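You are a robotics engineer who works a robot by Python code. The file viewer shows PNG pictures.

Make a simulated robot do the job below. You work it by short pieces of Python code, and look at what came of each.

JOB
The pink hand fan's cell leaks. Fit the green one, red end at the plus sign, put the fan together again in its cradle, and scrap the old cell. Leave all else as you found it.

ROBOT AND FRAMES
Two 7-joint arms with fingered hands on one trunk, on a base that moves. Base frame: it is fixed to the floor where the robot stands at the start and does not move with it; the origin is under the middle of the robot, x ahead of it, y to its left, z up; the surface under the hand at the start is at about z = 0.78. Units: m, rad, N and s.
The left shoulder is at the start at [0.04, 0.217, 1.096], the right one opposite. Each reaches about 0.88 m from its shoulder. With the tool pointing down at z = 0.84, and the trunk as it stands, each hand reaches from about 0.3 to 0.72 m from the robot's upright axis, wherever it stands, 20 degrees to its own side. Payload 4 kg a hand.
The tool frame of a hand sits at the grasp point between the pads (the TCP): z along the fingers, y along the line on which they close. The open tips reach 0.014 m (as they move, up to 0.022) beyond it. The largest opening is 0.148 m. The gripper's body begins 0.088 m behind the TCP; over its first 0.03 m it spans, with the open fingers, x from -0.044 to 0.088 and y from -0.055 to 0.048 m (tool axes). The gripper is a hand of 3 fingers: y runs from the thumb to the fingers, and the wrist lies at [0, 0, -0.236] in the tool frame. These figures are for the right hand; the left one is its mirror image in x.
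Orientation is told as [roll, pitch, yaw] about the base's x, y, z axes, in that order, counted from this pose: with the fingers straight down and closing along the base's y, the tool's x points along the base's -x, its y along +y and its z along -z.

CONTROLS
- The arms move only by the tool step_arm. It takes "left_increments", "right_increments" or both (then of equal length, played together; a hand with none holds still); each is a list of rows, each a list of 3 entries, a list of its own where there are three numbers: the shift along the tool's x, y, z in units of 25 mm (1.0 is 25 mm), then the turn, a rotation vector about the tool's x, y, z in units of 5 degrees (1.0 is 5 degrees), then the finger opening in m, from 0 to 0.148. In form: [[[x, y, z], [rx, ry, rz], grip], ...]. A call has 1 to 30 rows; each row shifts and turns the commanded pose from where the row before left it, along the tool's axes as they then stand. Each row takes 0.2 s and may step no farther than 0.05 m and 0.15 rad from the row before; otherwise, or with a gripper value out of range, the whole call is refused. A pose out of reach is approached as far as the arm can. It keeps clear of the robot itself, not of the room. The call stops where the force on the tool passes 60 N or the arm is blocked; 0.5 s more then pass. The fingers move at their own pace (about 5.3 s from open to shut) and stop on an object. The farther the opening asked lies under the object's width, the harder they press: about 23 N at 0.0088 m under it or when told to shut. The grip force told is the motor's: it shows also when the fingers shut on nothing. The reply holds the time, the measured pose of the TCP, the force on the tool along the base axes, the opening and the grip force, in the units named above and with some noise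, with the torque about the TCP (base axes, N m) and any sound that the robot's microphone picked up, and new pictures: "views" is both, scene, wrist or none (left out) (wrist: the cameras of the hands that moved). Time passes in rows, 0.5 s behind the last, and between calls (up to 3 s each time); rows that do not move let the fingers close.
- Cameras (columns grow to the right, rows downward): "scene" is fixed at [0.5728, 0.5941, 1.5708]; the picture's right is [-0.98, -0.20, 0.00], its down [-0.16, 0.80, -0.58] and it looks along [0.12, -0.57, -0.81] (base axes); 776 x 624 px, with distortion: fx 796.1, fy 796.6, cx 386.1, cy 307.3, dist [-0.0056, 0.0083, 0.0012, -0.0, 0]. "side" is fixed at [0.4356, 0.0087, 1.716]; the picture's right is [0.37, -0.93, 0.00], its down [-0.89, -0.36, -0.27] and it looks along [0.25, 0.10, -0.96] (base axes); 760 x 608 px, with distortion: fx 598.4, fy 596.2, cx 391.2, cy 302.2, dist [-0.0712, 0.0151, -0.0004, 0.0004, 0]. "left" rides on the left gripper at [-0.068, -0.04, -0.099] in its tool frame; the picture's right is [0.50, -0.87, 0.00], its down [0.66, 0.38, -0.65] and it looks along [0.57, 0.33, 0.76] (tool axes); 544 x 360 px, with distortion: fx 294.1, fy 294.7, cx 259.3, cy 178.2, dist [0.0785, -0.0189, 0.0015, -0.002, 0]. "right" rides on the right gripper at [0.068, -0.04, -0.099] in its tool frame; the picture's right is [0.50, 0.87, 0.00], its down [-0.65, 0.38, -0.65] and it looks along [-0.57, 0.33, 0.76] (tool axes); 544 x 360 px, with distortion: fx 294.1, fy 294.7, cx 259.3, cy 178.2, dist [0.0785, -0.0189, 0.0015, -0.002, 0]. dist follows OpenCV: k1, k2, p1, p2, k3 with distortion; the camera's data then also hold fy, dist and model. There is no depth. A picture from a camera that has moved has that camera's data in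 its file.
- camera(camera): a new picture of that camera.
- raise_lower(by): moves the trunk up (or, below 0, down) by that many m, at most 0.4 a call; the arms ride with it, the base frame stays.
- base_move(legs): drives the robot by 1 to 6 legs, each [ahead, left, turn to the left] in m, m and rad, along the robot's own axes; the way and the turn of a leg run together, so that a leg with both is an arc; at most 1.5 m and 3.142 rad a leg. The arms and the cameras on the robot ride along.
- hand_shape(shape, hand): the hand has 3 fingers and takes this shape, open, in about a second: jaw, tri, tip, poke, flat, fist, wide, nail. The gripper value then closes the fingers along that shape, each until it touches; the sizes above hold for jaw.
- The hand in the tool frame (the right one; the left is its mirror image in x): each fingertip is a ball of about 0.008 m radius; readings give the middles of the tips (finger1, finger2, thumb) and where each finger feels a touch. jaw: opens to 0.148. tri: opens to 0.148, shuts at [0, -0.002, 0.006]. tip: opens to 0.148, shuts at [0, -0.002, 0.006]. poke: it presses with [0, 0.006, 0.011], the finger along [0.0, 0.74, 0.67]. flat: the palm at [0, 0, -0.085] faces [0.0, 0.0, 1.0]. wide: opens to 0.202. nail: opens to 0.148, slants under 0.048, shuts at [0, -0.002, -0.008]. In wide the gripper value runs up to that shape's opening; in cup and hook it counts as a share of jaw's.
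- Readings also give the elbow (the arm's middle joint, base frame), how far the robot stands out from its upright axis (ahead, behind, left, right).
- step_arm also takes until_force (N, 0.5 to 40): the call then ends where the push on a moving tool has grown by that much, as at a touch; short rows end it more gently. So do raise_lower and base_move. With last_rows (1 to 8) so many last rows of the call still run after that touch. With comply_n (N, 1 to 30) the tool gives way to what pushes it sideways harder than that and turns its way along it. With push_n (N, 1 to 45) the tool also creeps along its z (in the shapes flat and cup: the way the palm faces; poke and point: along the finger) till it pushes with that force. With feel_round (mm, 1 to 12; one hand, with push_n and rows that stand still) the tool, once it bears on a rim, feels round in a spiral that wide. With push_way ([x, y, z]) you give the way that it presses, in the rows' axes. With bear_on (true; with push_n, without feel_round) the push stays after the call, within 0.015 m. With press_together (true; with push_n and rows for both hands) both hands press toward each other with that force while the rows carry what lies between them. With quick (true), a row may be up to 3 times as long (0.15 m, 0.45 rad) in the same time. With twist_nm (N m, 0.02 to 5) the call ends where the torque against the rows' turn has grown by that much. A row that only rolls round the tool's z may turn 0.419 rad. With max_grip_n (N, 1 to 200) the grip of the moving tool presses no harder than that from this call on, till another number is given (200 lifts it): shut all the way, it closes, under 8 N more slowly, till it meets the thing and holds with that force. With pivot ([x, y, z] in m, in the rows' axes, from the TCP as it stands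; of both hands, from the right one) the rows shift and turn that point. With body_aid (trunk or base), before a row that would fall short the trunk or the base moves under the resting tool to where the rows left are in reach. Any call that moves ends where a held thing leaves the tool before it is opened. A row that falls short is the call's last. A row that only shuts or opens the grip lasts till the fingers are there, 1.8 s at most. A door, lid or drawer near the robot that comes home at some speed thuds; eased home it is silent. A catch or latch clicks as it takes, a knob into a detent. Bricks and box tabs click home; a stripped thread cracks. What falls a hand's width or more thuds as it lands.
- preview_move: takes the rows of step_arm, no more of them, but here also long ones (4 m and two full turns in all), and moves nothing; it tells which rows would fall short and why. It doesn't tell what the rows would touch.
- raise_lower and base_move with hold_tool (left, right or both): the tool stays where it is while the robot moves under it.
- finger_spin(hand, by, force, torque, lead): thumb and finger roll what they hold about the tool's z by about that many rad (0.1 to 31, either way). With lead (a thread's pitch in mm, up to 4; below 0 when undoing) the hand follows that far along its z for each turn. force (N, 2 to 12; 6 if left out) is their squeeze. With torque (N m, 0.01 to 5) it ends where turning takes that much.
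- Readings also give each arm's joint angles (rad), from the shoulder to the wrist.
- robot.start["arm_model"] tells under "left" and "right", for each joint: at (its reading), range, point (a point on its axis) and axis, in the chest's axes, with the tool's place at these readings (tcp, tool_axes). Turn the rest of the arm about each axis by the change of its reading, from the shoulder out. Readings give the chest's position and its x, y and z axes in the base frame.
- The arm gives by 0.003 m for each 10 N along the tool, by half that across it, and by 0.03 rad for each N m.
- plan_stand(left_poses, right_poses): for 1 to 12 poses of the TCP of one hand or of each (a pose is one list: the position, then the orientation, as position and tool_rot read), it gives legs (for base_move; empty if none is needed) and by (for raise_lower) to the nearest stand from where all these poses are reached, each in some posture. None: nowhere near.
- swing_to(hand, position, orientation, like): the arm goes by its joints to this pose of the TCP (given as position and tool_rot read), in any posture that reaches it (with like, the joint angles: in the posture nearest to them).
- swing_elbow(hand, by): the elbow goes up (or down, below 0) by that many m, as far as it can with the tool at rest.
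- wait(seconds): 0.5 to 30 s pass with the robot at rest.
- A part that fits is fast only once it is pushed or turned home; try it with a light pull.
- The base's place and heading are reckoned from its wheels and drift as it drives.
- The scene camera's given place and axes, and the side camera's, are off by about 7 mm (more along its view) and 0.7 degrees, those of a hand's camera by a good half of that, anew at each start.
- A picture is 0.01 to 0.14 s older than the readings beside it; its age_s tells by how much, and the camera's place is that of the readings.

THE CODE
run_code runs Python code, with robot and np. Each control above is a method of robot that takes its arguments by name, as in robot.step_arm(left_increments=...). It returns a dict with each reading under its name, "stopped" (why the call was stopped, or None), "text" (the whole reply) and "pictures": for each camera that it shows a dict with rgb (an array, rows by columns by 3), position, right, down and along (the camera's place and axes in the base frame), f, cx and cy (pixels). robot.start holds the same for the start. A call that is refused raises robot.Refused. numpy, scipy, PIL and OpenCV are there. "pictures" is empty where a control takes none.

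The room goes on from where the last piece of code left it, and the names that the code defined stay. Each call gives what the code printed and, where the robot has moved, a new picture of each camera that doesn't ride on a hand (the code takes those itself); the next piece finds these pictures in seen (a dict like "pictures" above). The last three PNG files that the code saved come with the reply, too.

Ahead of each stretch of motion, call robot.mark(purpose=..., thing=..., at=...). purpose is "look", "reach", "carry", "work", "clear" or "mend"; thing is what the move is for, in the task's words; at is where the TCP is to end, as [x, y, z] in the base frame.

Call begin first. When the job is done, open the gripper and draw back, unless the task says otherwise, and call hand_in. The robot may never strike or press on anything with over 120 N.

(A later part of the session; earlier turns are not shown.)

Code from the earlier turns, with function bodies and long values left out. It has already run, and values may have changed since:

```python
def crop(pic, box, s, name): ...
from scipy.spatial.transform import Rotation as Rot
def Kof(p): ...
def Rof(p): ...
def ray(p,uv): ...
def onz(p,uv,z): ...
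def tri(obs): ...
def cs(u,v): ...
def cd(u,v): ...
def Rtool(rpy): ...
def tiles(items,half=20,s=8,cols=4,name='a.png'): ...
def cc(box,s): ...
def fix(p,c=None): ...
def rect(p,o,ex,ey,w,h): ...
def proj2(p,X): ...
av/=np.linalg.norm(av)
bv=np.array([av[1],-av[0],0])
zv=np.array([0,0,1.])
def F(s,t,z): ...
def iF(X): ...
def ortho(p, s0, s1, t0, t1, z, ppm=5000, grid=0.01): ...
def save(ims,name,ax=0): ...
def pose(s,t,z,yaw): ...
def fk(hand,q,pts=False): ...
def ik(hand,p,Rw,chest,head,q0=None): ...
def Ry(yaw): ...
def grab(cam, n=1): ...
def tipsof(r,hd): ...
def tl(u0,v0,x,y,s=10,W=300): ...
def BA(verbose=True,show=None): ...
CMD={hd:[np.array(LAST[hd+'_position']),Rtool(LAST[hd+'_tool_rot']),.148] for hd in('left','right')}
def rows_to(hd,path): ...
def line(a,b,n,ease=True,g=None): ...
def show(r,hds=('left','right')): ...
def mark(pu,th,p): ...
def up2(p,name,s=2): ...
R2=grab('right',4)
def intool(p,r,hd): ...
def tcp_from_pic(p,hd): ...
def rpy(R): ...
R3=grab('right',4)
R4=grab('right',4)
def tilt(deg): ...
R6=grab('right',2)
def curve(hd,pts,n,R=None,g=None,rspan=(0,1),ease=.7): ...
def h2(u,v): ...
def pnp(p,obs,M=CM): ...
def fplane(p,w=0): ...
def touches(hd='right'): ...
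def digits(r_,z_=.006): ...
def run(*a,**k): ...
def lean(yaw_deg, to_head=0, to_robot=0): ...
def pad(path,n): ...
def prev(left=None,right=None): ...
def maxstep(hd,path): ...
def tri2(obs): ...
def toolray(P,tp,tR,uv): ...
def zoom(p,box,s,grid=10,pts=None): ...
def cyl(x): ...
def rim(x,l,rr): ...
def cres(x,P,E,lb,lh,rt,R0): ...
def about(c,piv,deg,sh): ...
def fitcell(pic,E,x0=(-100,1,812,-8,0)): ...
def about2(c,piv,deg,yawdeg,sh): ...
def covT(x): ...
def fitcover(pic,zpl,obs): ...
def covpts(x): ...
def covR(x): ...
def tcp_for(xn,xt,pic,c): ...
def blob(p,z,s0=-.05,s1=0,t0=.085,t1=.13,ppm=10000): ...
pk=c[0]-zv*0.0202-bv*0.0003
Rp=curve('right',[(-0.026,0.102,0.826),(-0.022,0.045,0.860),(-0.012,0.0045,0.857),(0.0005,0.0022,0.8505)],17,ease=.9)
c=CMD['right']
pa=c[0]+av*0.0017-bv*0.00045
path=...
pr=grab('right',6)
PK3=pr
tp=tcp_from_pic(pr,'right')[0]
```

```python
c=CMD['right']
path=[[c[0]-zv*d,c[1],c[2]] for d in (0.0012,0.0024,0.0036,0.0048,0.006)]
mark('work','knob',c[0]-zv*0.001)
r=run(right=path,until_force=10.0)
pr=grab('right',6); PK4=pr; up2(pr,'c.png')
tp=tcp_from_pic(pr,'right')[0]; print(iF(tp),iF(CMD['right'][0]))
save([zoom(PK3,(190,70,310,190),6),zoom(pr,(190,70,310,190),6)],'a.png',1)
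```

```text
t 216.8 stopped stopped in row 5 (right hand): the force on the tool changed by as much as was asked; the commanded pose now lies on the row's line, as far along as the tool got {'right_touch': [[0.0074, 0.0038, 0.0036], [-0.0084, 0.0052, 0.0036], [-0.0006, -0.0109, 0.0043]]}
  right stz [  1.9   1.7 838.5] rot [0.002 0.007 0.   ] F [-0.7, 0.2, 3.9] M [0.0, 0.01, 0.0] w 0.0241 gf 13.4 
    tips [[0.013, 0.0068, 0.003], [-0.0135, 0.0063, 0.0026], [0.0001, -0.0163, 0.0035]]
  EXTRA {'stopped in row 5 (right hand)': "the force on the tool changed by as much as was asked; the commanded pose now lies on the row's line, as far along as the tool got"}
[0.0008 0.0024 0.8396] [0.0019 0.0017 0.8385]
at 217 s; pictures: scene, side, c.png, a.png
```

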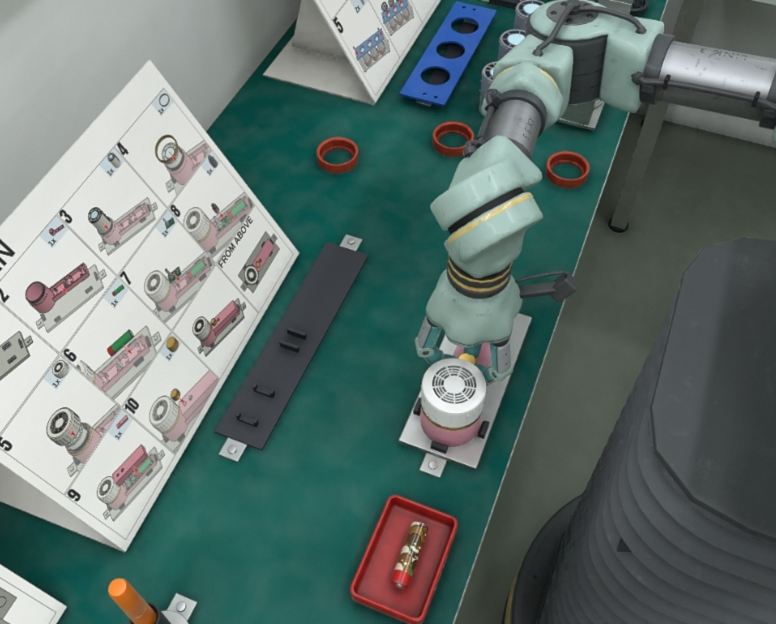

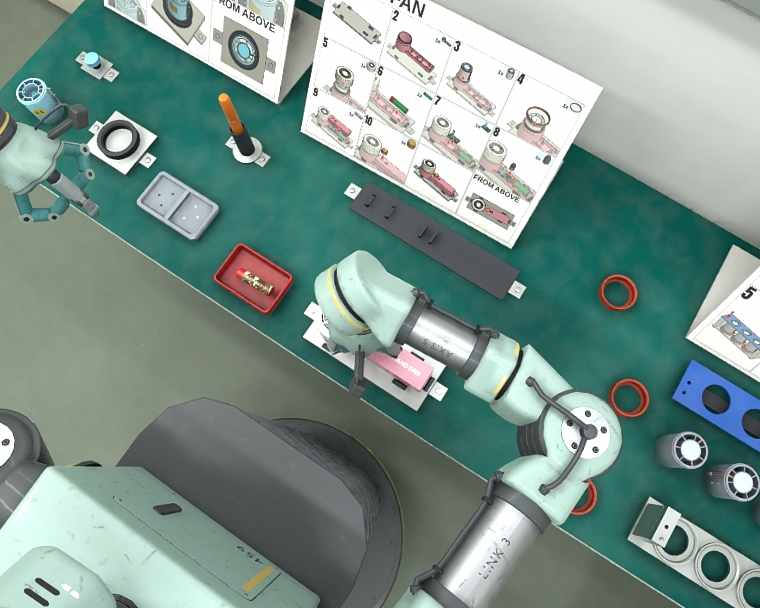

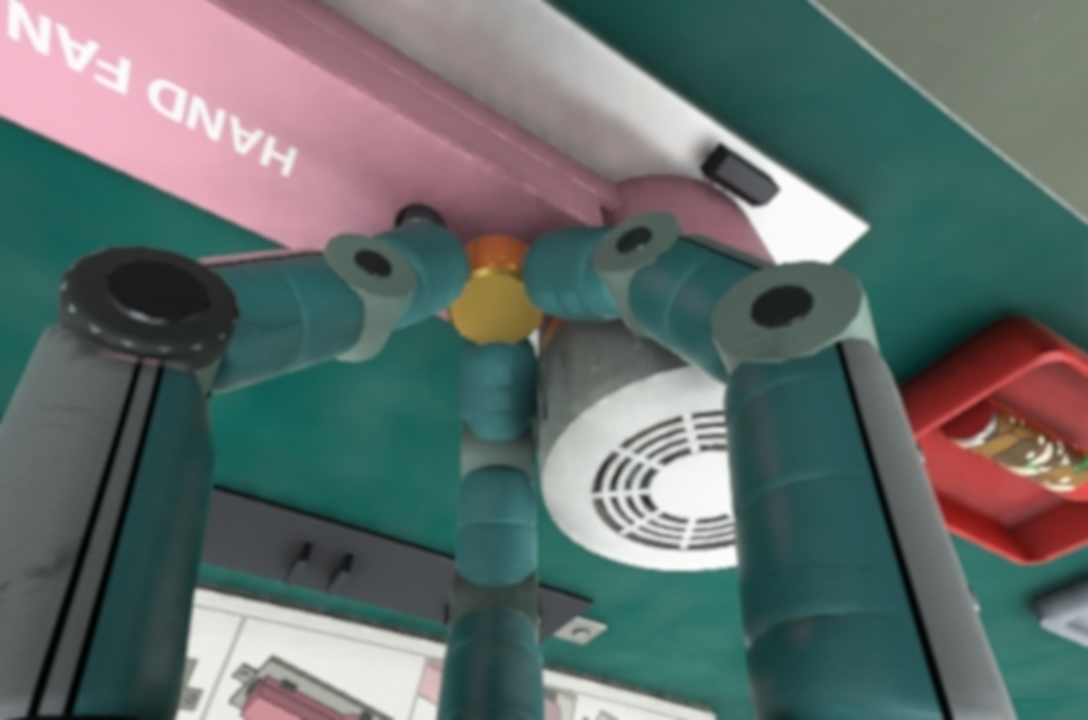

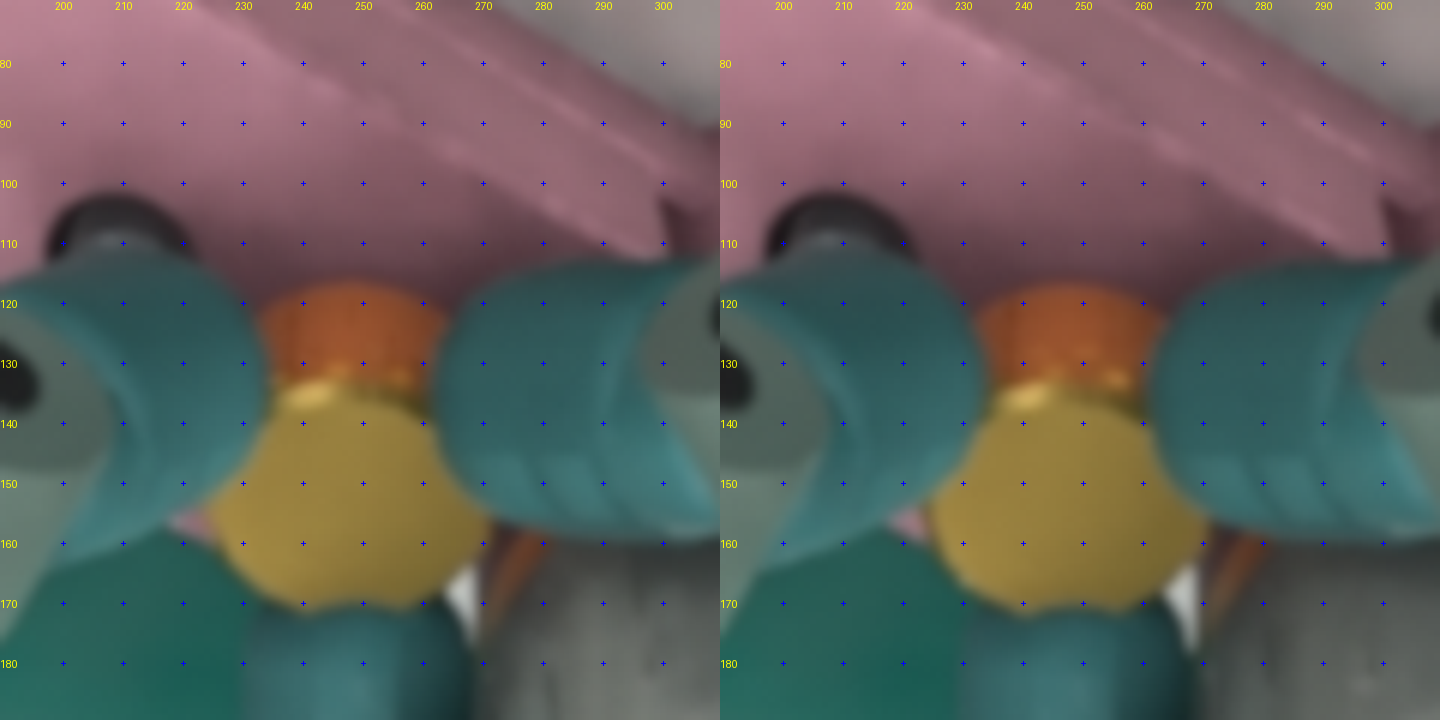

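```python
G=dict(globals())
for k,v in G.items():
    if isinstance(v,dict) and 'rgb' in v and v.get('cam')=='right':
        tp,tR=tcp_from_pic(v,'right'); print(k,(iF(tp)*1000).round(1),round(float(np.degrees(Rot.from_matrix(tR@Ry(0).T).magnitude())),1))
    elif isinstance(v,dict) and 'right_position' in v:
        print('RES',k,v['time'],(iF(v['right_position'])*1000).round(1),v['right_contact_force'],v.get('heard'))
```

```text
P [-67.9  -5.9 810.2] 90.1
RES st 0.0 [-274.7 -108.1  922.3] [-0.5, 0.6, 0.0] None
p [-48.   -8.1 832.1] 90.0
RES r 216.8 [  1.9   1.7 838.5] [-0.7, 0.2, 3.9] None
q [-67.4  -4.6 813.1] 89.1
RES LAST 216.8 [  1.9   1.7 838.5] [-0.7, 0.2, 3.9] None
R1 [-147.4   25.   920.4] 0.5
R2 [ -4.9  -1.1 888.7] 0.2
RES rr 7.3 [ -4.9  -1.3 887.2] [0.3, -1.0, 0.0] None
R2t [-223.3 -557.2   -1.5] 179.9
R0t [-223.9 -557.3    0.3] 180.0
RES r2 7.3 [ -4.9  -1.3 887.2] [0.3, -1.0, 0.0] None
Rt_ [-223.3 -557.     0. ] 180.0
R3 [ -1.9  -0.2 848.1] 0.2
R4 [ -0.6   1.8 839.1] 0.2
RES KNOB_R 13.2 [ -1.3   1.2 839. ] [0.3, -0.1, 0.7] None
R5 [ -1.5   2.6 843. ] 0.2
pr [  0.8   2.4 839.6] 0.4
R6 [ -1.5   0.9 838.5] 0.3
R7 [ -1.5   0.6 838.8] 0.3
R8 [ -0.9   0.5 849.6] 0.2
R9 [-26.  106.  796.4] 0.2
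R10 [-27.4 104.6 820.4] 0.3
R11 [-47.   -8.6 846.5] 90.0
R12 [-46.5  -8.9 820.7] 90.0
R13 [-46.8  -9.3 820.9] 90.0
R14 [-46.8  -7.4 826.5] 90.1
R15 [-48.   -8.1 832.1] 90.0
R16 [-51.2 -10.2 834.9] 90.1
R17 [-135.4  100.   795.4] 89.7
R18 [-135.5  101.   823.9] 89.7
R19 [-69.7  -1.9 834.5] 89.7
R20 [-67.6  -3.7 816.6] 89.8
R21 [-68.   -2.8 817.2] 89.8
R22 [-67.7  -3.1 817.2] 89.8
R23 [-70.2  -3.2 816.5] 89.9
R24 [-70.1  -3.5 816.4] 89.9
R25 [-69.9  -3.5 823.1] 90.0
R26 [-69.7  -4.  819.7] 89.8
c_ [-217.5 -560.    -0.7] 179.6
R27 [-80.3  -4.  801.2] 89.9
R28 [-80.6  -3.4 801.8] 89.7
R29 [-80.8  -2.8 808.8] 90.1
R30 [-78.1  -5.9 809. ] 90.1
R31 [-77.8  -4.9 801.5] 90.0
R32 [-78.7  -5.9 801.1] 90.0
R33 [-78.   -4.9 805.6] 89.9
R34 [-65.1  -0.2 833.3] 65.9
R35 [-62.5   0.2 816.5] 65.9
R36 [-62.8   0.6 816.7] 66.0
R37 [-82.3   0.3 814.8] 120.3
R38 [-84.1   1.6 806.1] 120.3
R39 [-81.2  -0.6 804.8] 120.7
R40 [-82.    1.6 803.4] 120.5
R41 [-82.8  -0.2 811.7] 120.6
R42 [-83.1  -0.3 812. ] 120.7
R43 [-76.6   2.6 805.3] 120.9
R44 [-77.    1.  806.5] 121.1
R45 [-76.    2.6 808.5] 121.3
R46 [-76.    1.5 811.7] 121.1
R47 [-73.8   0.4 816.6] 121.1
R48 [-78.5   1.  833.4] 121.1
PGH [110.5 202.9 821.3] 90.3
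PGG [112.6 206.9 792.5] 90.1
PB1 [-69.4  -4.1 823.6] 89.8
PB2 [-68.5  -4.3 807.2] 88.9
P1 [-67.5 -10.4 824.3] 90.1
P2 [-66.5 -10.5 807.9] 89.2
PB3 [-66.2  -5.  809.2] 89.1
P3 [-64.4 -11.2 810.2] 89.5
PB4 [-67.4  -4.6 813.1] 89.1
P4 [-65.7 -10.7 814.4] 89.4
PB5 [-65.2  -4.  809. ] 86.6
PB6 [-71.5  -1.3 824.2] 89.7
PB7 [-69.7   0.3 809.5] 89.8
PC0 [-134.6   98.7  841.4] 89.8
PC1 [-135.2  103.7  797.2] 89.3
PC2 [-52.1  -8.1 835.6] 89.4
PC3 [-52.2  -8.  835.7] 89.4
PC4 [-46.1  -8.5 817.9] 90.3
PC5 [-48.3  -9.6 816.8] 90.4
PC6 [-46.4  -9.3 820. ] 90.5
PK0 [-28.  107.  817.5] 0.2
PK1 [-26.6 106.  797.6] 0.1
PK2 [ -0.6   2.9 850.5] 0.4
PK3 [  0.7   2.2 840. ] 0.4
PK4 [  0.8   2.4 839.6] 0.4
at 217 s; pictures: none, as the robot has not moved
```

```python
def gam(im): return (255*(im/255.)**.7).astype(np.uint8)
save([gam(ortho(fix(R4),-.032,.022,-.026,.032,0.8215,13000,grid=.005)),gam(ortho(fix(PK4),-.032,.022,-.026,.032,0.8215,13000,grid=.005))],'a.png',1)
save([gam(zoom(R4,(190,70,310,190),6)),gam(zoom(PK4,(190,70,310,190),6))],'b.png',1)
save([gam(ortho(fix(R3),-.032,.022,-.026,.032,0.8215,13000,grid=.005)),gam(ortho(fix(R6),-.032,.022,-.026,.032,0.8215,13000,grid=.005))],'c.png',1)
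for p_ in (R3,R4,R6,PK4): print(iF(fix(p_)['position']))
```

```text
[-0.0355 -0.0672  0.9472]
[-0.034  -0.0652  0.9382]
[-0.0349 -0.0661  0.9376]
[-0.0329 -0.0637  0.9393]
at 217 s; pictures: a.png, b.png, c.png
```

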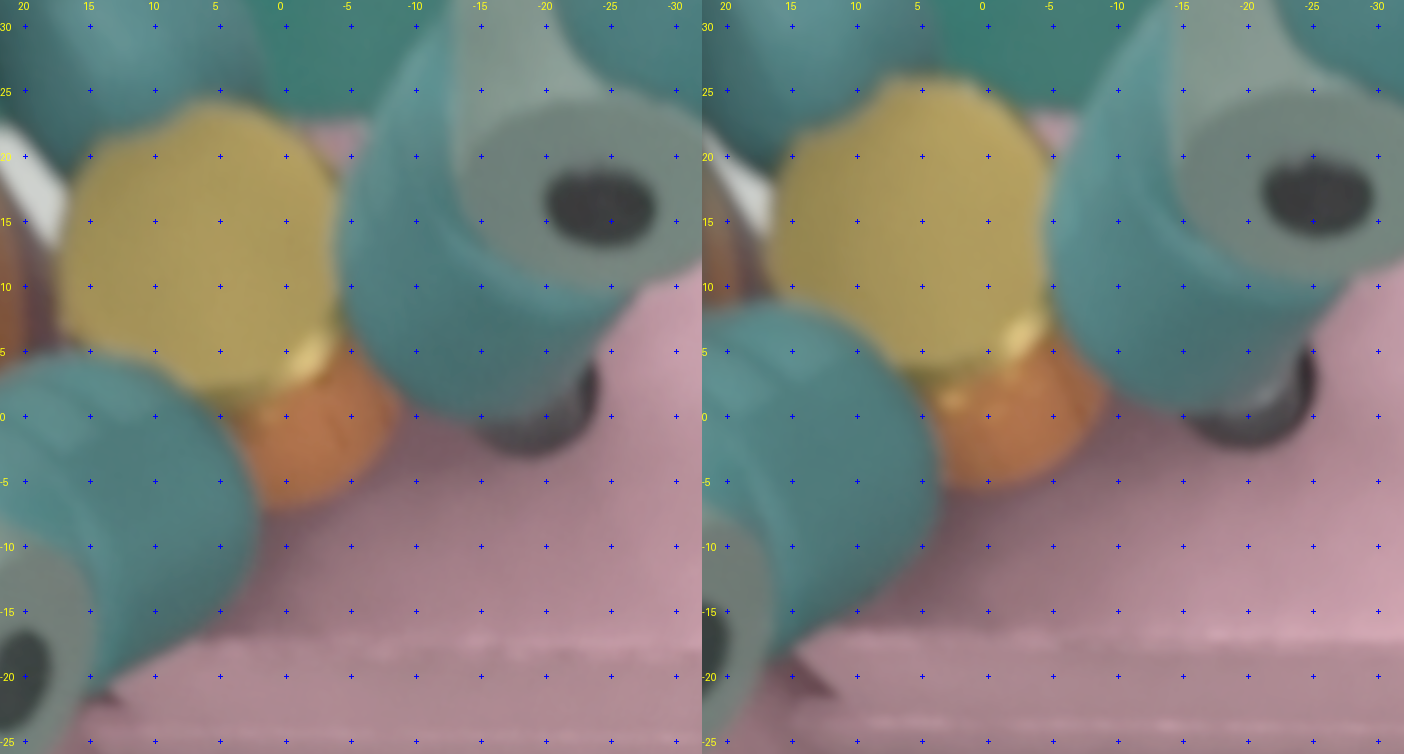

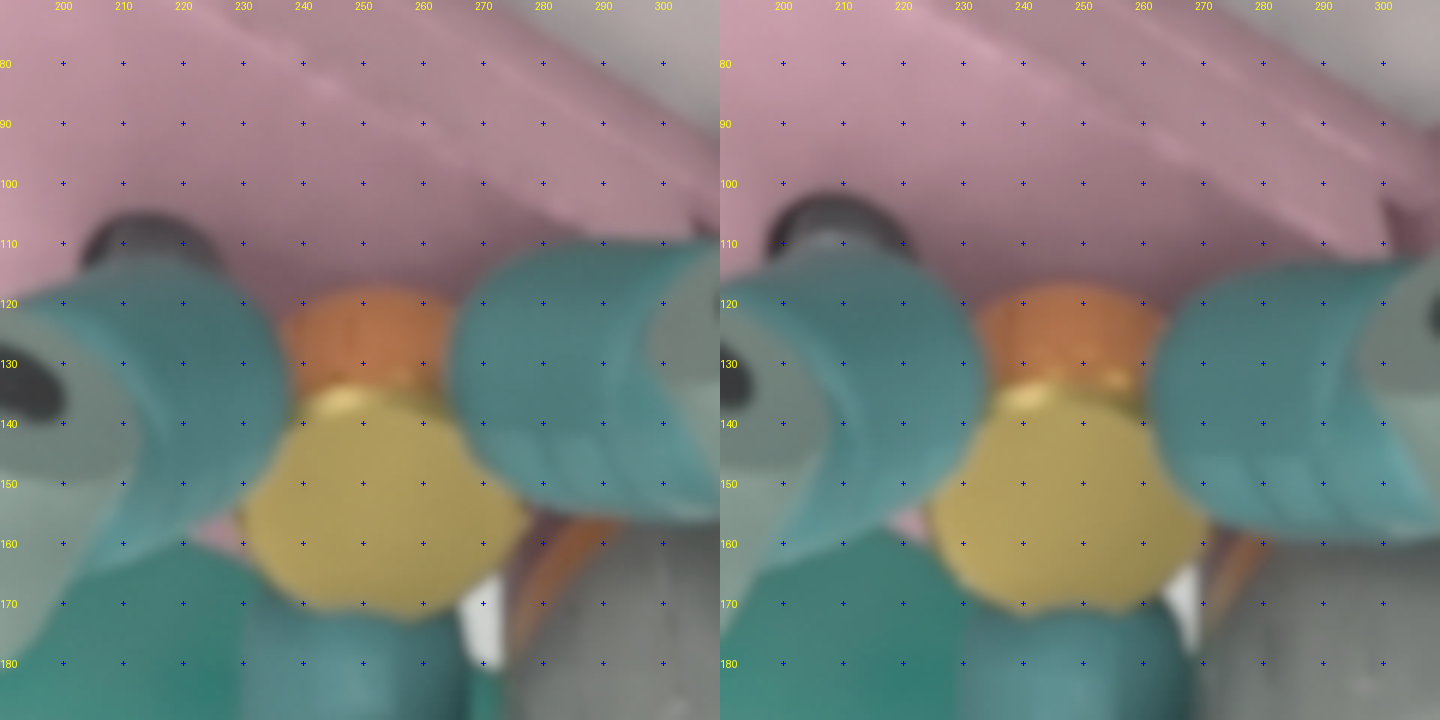

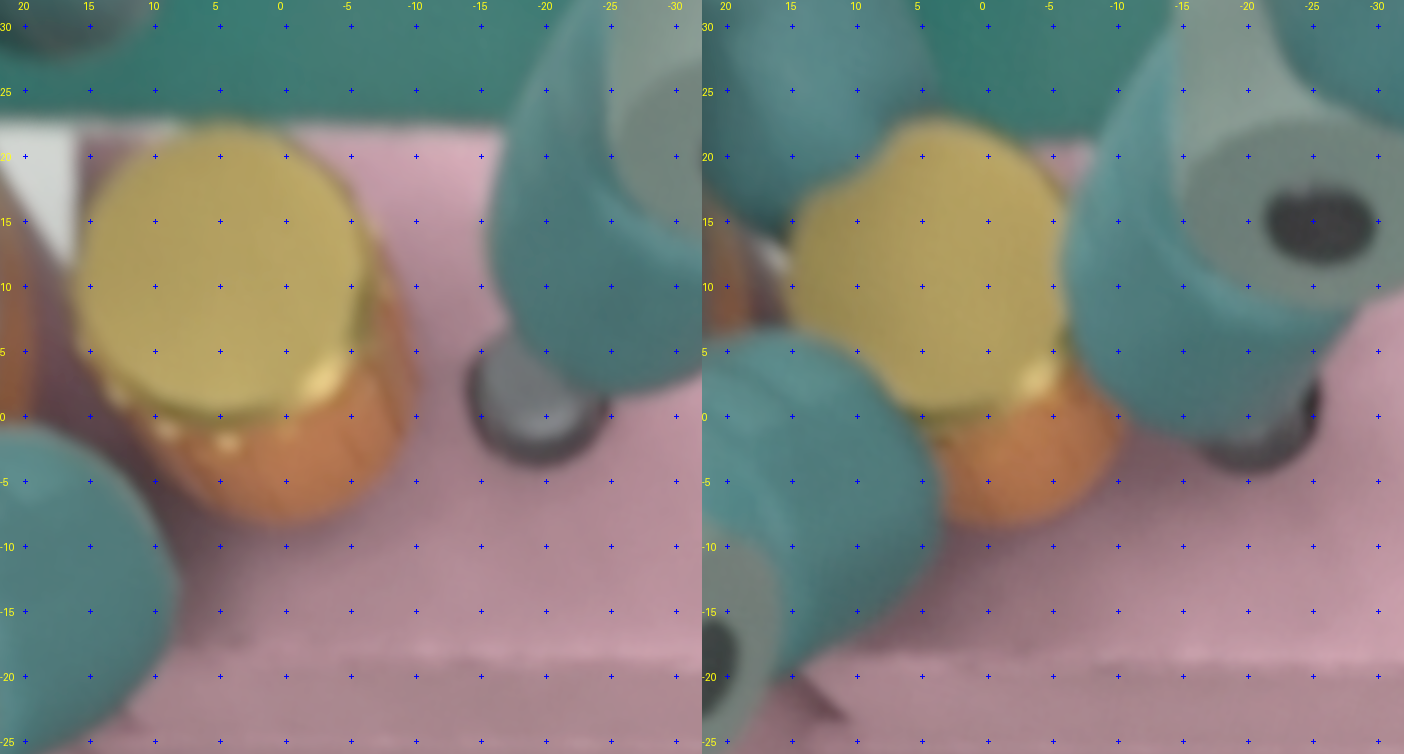

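```python
CMD['right'][0]=(np.array(r['right_position'])+tcp_from_pic(PK4,'right')[0])/2
c=CMD['right']; c[1]=c[1]; print(iF(c[0]),np.degrees(Rot.from_matrix(c[1]@Ry(0).T).magnitude()))
p0=c[0]+zv*0.0008; p1=p0-av*0.0015; p2=p1+zv*0.0165; p3=p2+av*0.0008
mark('work','knob',p3-zv*0.007)
path=[[p0,c[1],c[2]],[p0,c[1],0.030]]+[[p1+zv*0.001,c[1],0.030]]+line([p1+zv*0.001,c[1],0.03],[p2,c[1],0.030],4)+[[p3,c[1],0.0],[p3,c[1],0.0]]
r=run(right=path,max_grip_n=14)
pr=grab('right',6); PK5=pr; up2(pr,'c.png')
tp=tcp_from_pic(pr,'right')[0]; print(iF(tp),iF(CMD['right'][0]))
save([gam(ortho(fix(R3),-.032,.022,-.026,.032,0.8215,13000,grid=.005)),gam(ortho(fix(PK5),-.032,.022,-.026,.032,0.8215,13000,grid=.005))],'a.png',1)
```

```text
[0.0013 0.0021 0.839 ] 2.682392322760032e-15
t 220.9 stopped None {}
  right stz [  1.2   2.9 856.1] rot [ 0.     0.006 -0.003] F [-0.7, -0.3, -0.7] M [0.0, 0.0, 0.01] w 0.0 gf 2.8 
    tips [[0.0063, 0.0041, 0.0077], [-0.007, 0.0038, 0.0071], [0.0, -0.0073, 0.0063]]
[0.0004 0.0021 0.8561] [0.0006 0.0021 0.8563]
at 221 s; pictures: scene, side, c.png, a.png
```

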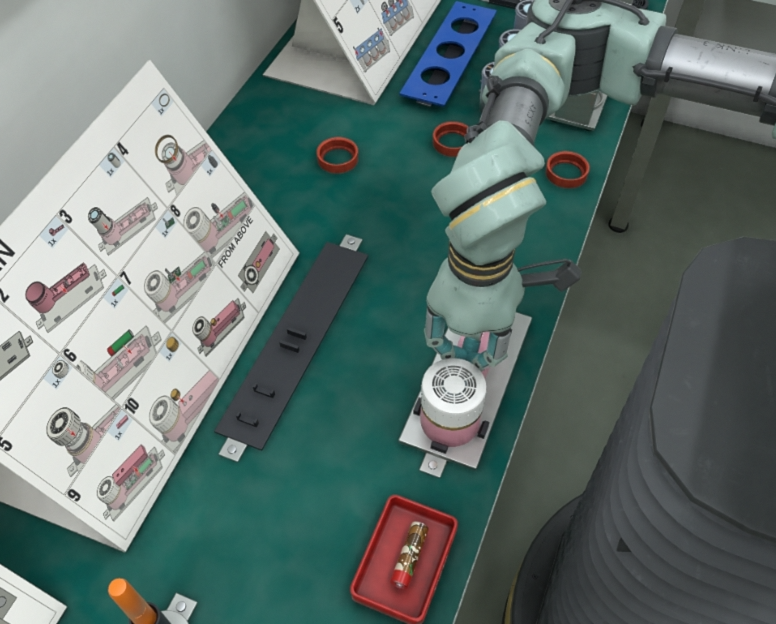

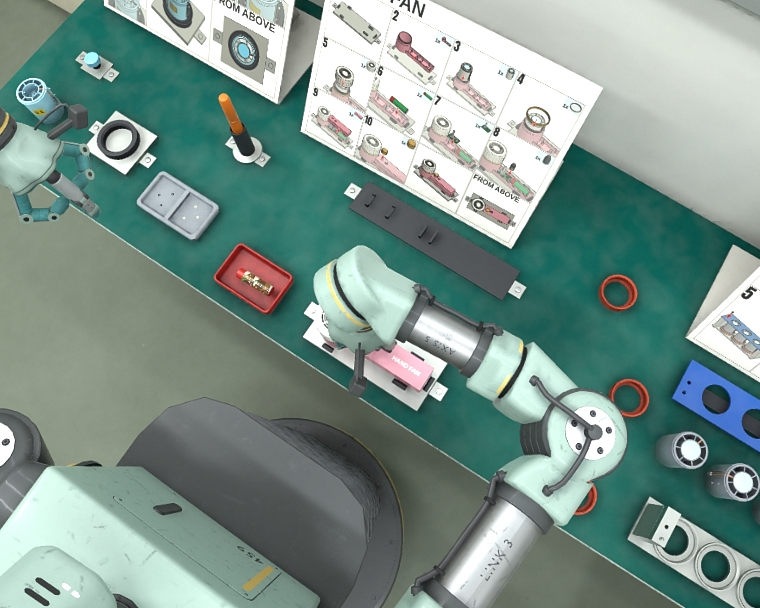

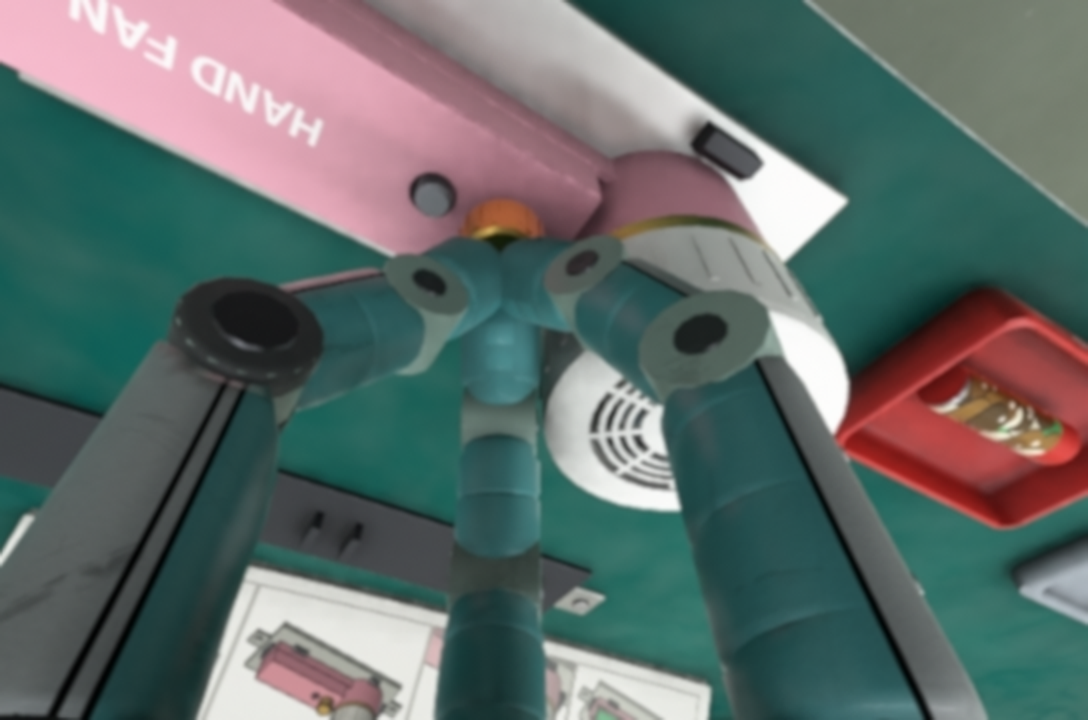

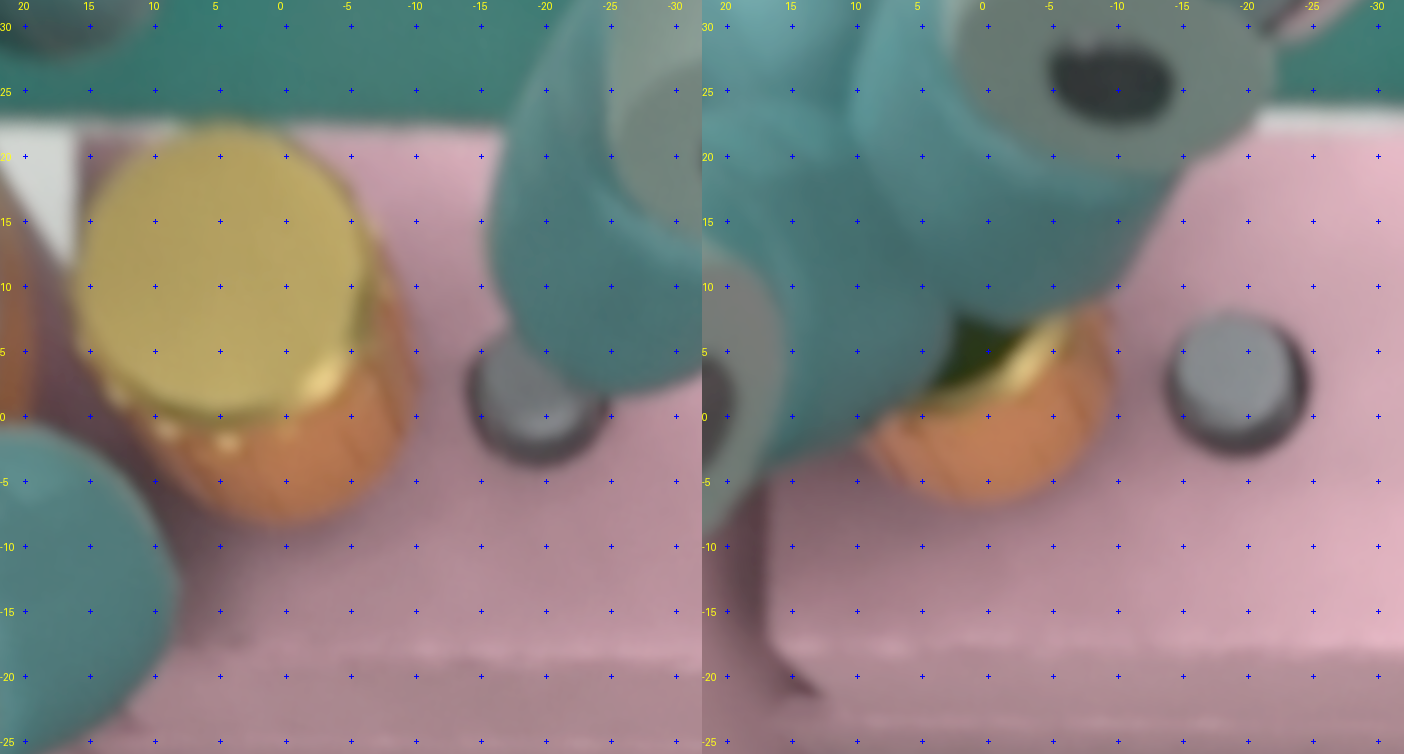

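```python
c=CMD['right']
path=[[c[0]+av*0.0003-zv*d,c[1],0.0] for d in np.arange(0.002,0.0181,0.002)]
mark('work','knob',c[0]-zv*0.006)
r=run(right=path,until_force=25.0)
pr=grab('right',6); PK6=pr; up2(pr,'c.png')
tp=tcp_from_pic(pr,'right')[0]; print(iF(tp),iF(CMD['right'][0]))
save([gam(ortho(fix(R3),-.032,.022,-.026,.032,0.8215,13000,grid=.005)),gam(ortho(fix(PK6),-.032,.022,-.026,.032,0.8215,13000,grid=.005))],'a.png',1)
```

```text
t 223.3 stopped stopped in row 9 (right hand): the force on the tool changed by as much as was asked; the commanded pose now lies on the row's line, as far along as the tool got {'right_touch': [[0.0158, 0.0192, -0.0081], None, None]}
  right stz [  2.3   2.3 852. ] rot [-0.002  0.005 -0.001] F [-2.9, -0.9, 3.5] M [0.0, 0.0, -0.01] w 0.0 gf 13.8 
    tips [[0.0048, 0.003, 0.0065], [-0.006, 0.0031, 0.0054], [-0.0002, -0.0055, 0.0065]]
  EXTRA {'heard': 'snap', 'stopped in row 9 (right hand)': "the force on the tool changed by as much as was asked; the commanded pose now lies on the row's line, as far along as the tool got"}
[0.0024 0.0014 0.8528] [0.0023 0.0023 0.852 ]
at 223 s; pictures: scene, side, c.png, a.png
```

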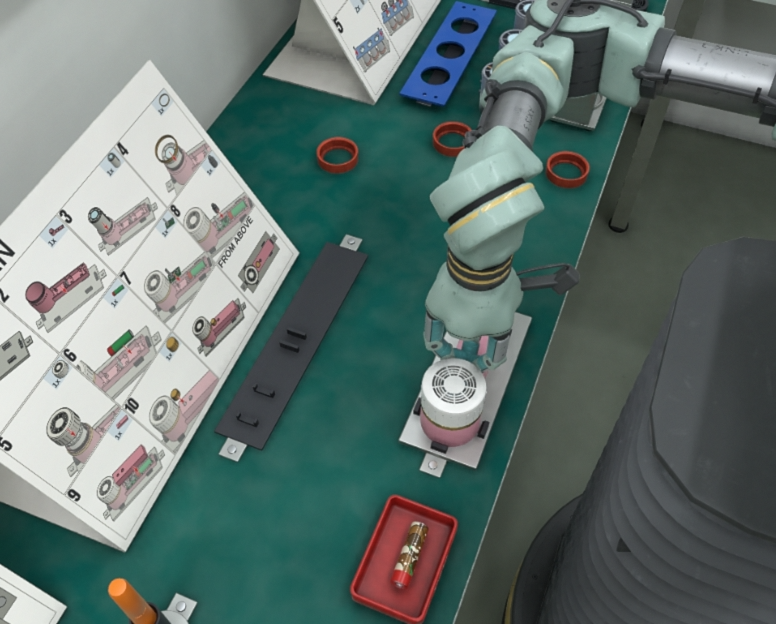

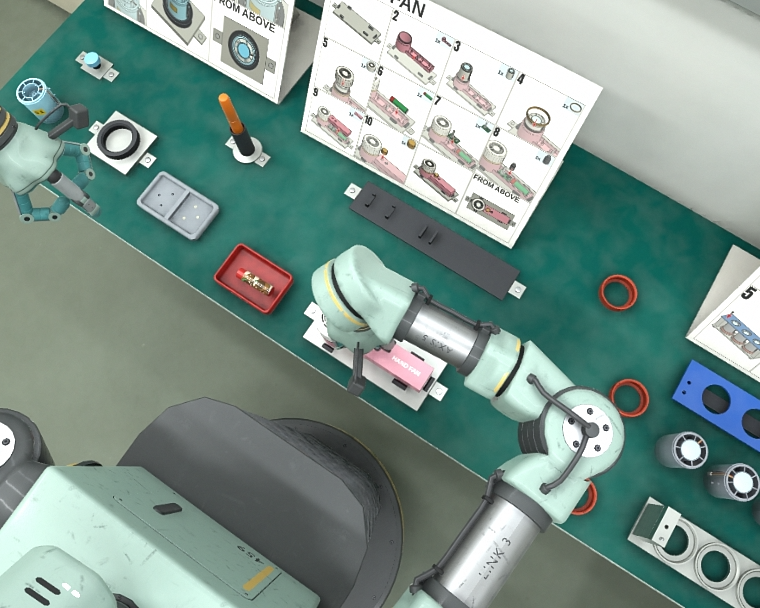

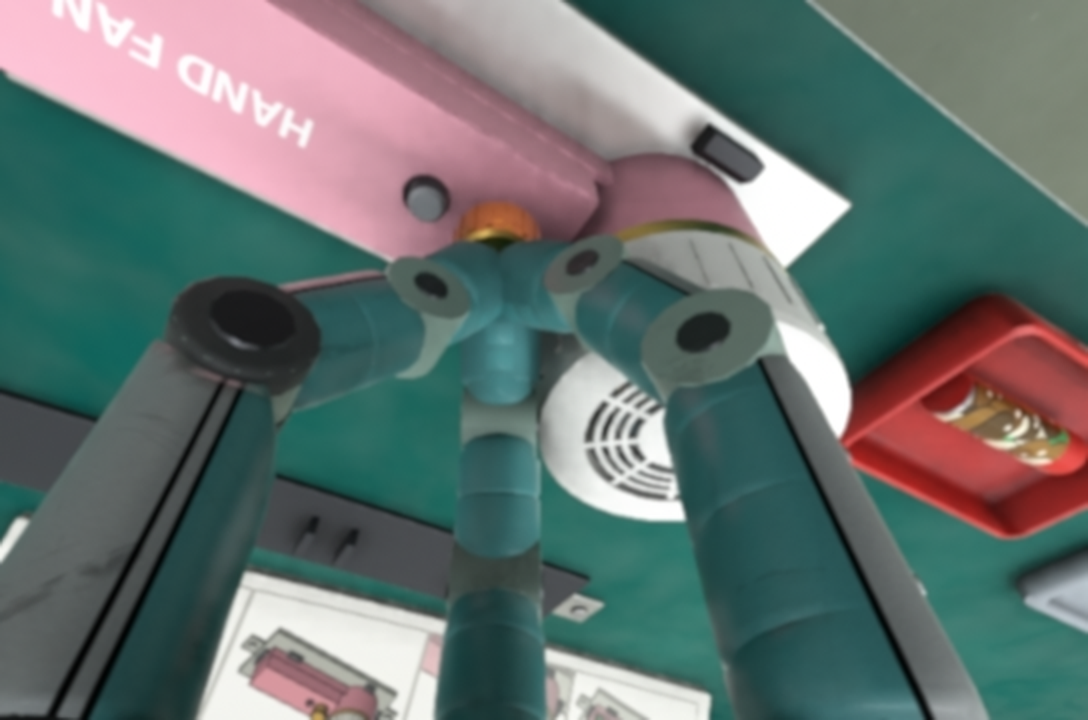

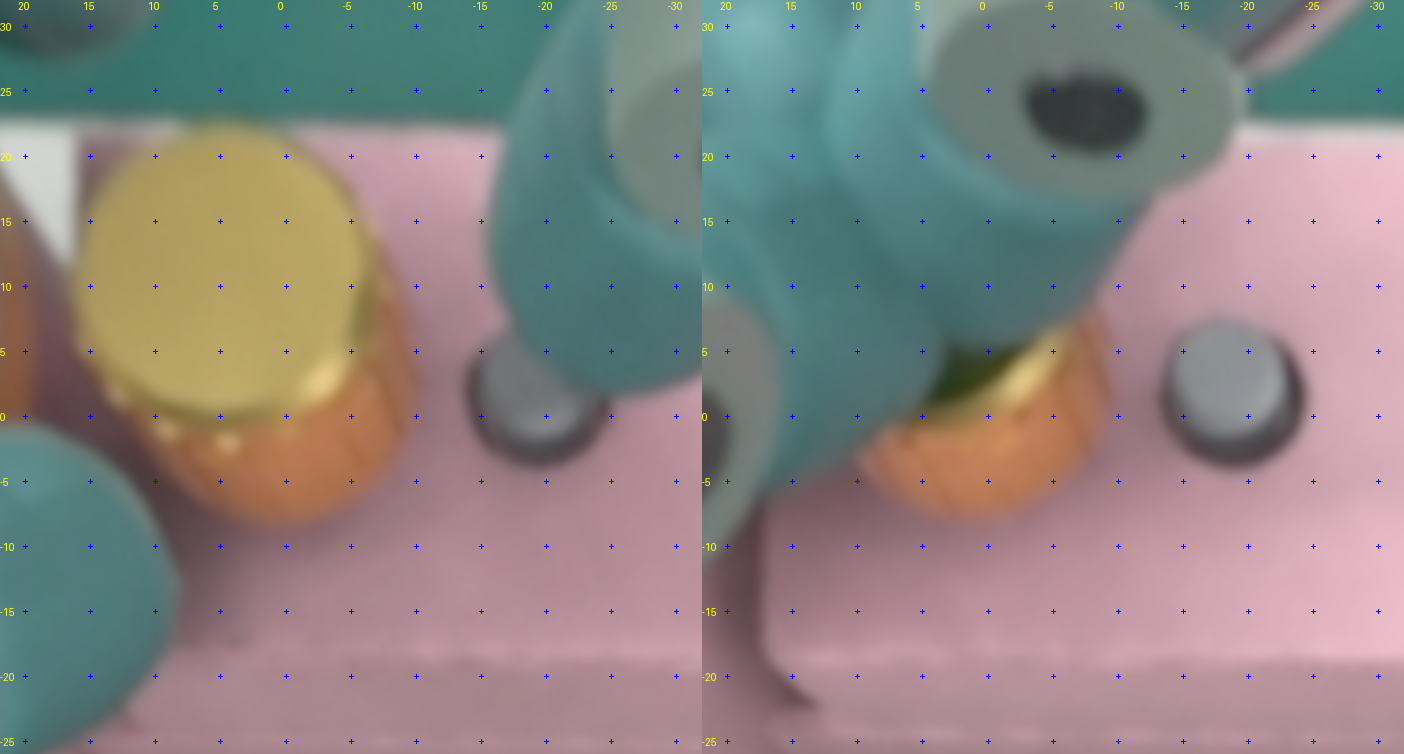

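```python
CMD['right'][0]=(np.array(r['right_position'])+tcp_from_pic(PK6,'right')[0])/2
Rp=curve('right',[(0.0002,0.0016,0.858),(-0.005,-0.001,0.888)],7,g=lambda u:0.0 if u<.4 else 0.05)
mark('clear','knob',Rp[-1][0])
r=run(right=Rp)
pr=grab('right',8); PK7=pr; up2(pr,'c.png')
tp=tcp_from_pic(pr,'right')[0]; print(iF(tp),iF(fix(pr)['position']),iF(fix(R2)['position']))
save([gam(ortho(fix(R2),-.032,.022,-.03,.028,0.8215,13000,grid=.005)),gam(ortho(fix(PK7),-.032,.022,-.03,.028,0.8215,13000,grid=.005))],'a.png',1)
save([gam(zoom(R2,(20,0,420,180),3)),gam(zoom(PK7,(20,0,420,180),3))],'b.png',0)
```

```text
t 225.2 stopped None {}
  right stz [ -6.9  -1.2 887.1] rot [-0.002  0.003  0.   ] F [0.1, -0.1, -0.6] M [0.01, 0.01, 0.01] w 0.0492 gf 0.1 
    tips [[0.0286, 0.0167, 0.0063], [-0.0292, 0.0158, 0.0064], [0.0007, -0.0326, 0.0061]]
[-0.0071 -0.0019  0.8872] [-0.0402 -0.0682  0.9869] [-0.0386 -0.0682  0.9877]
at 225 s; pictures: scene, side, c.png, a.png, b.png
```

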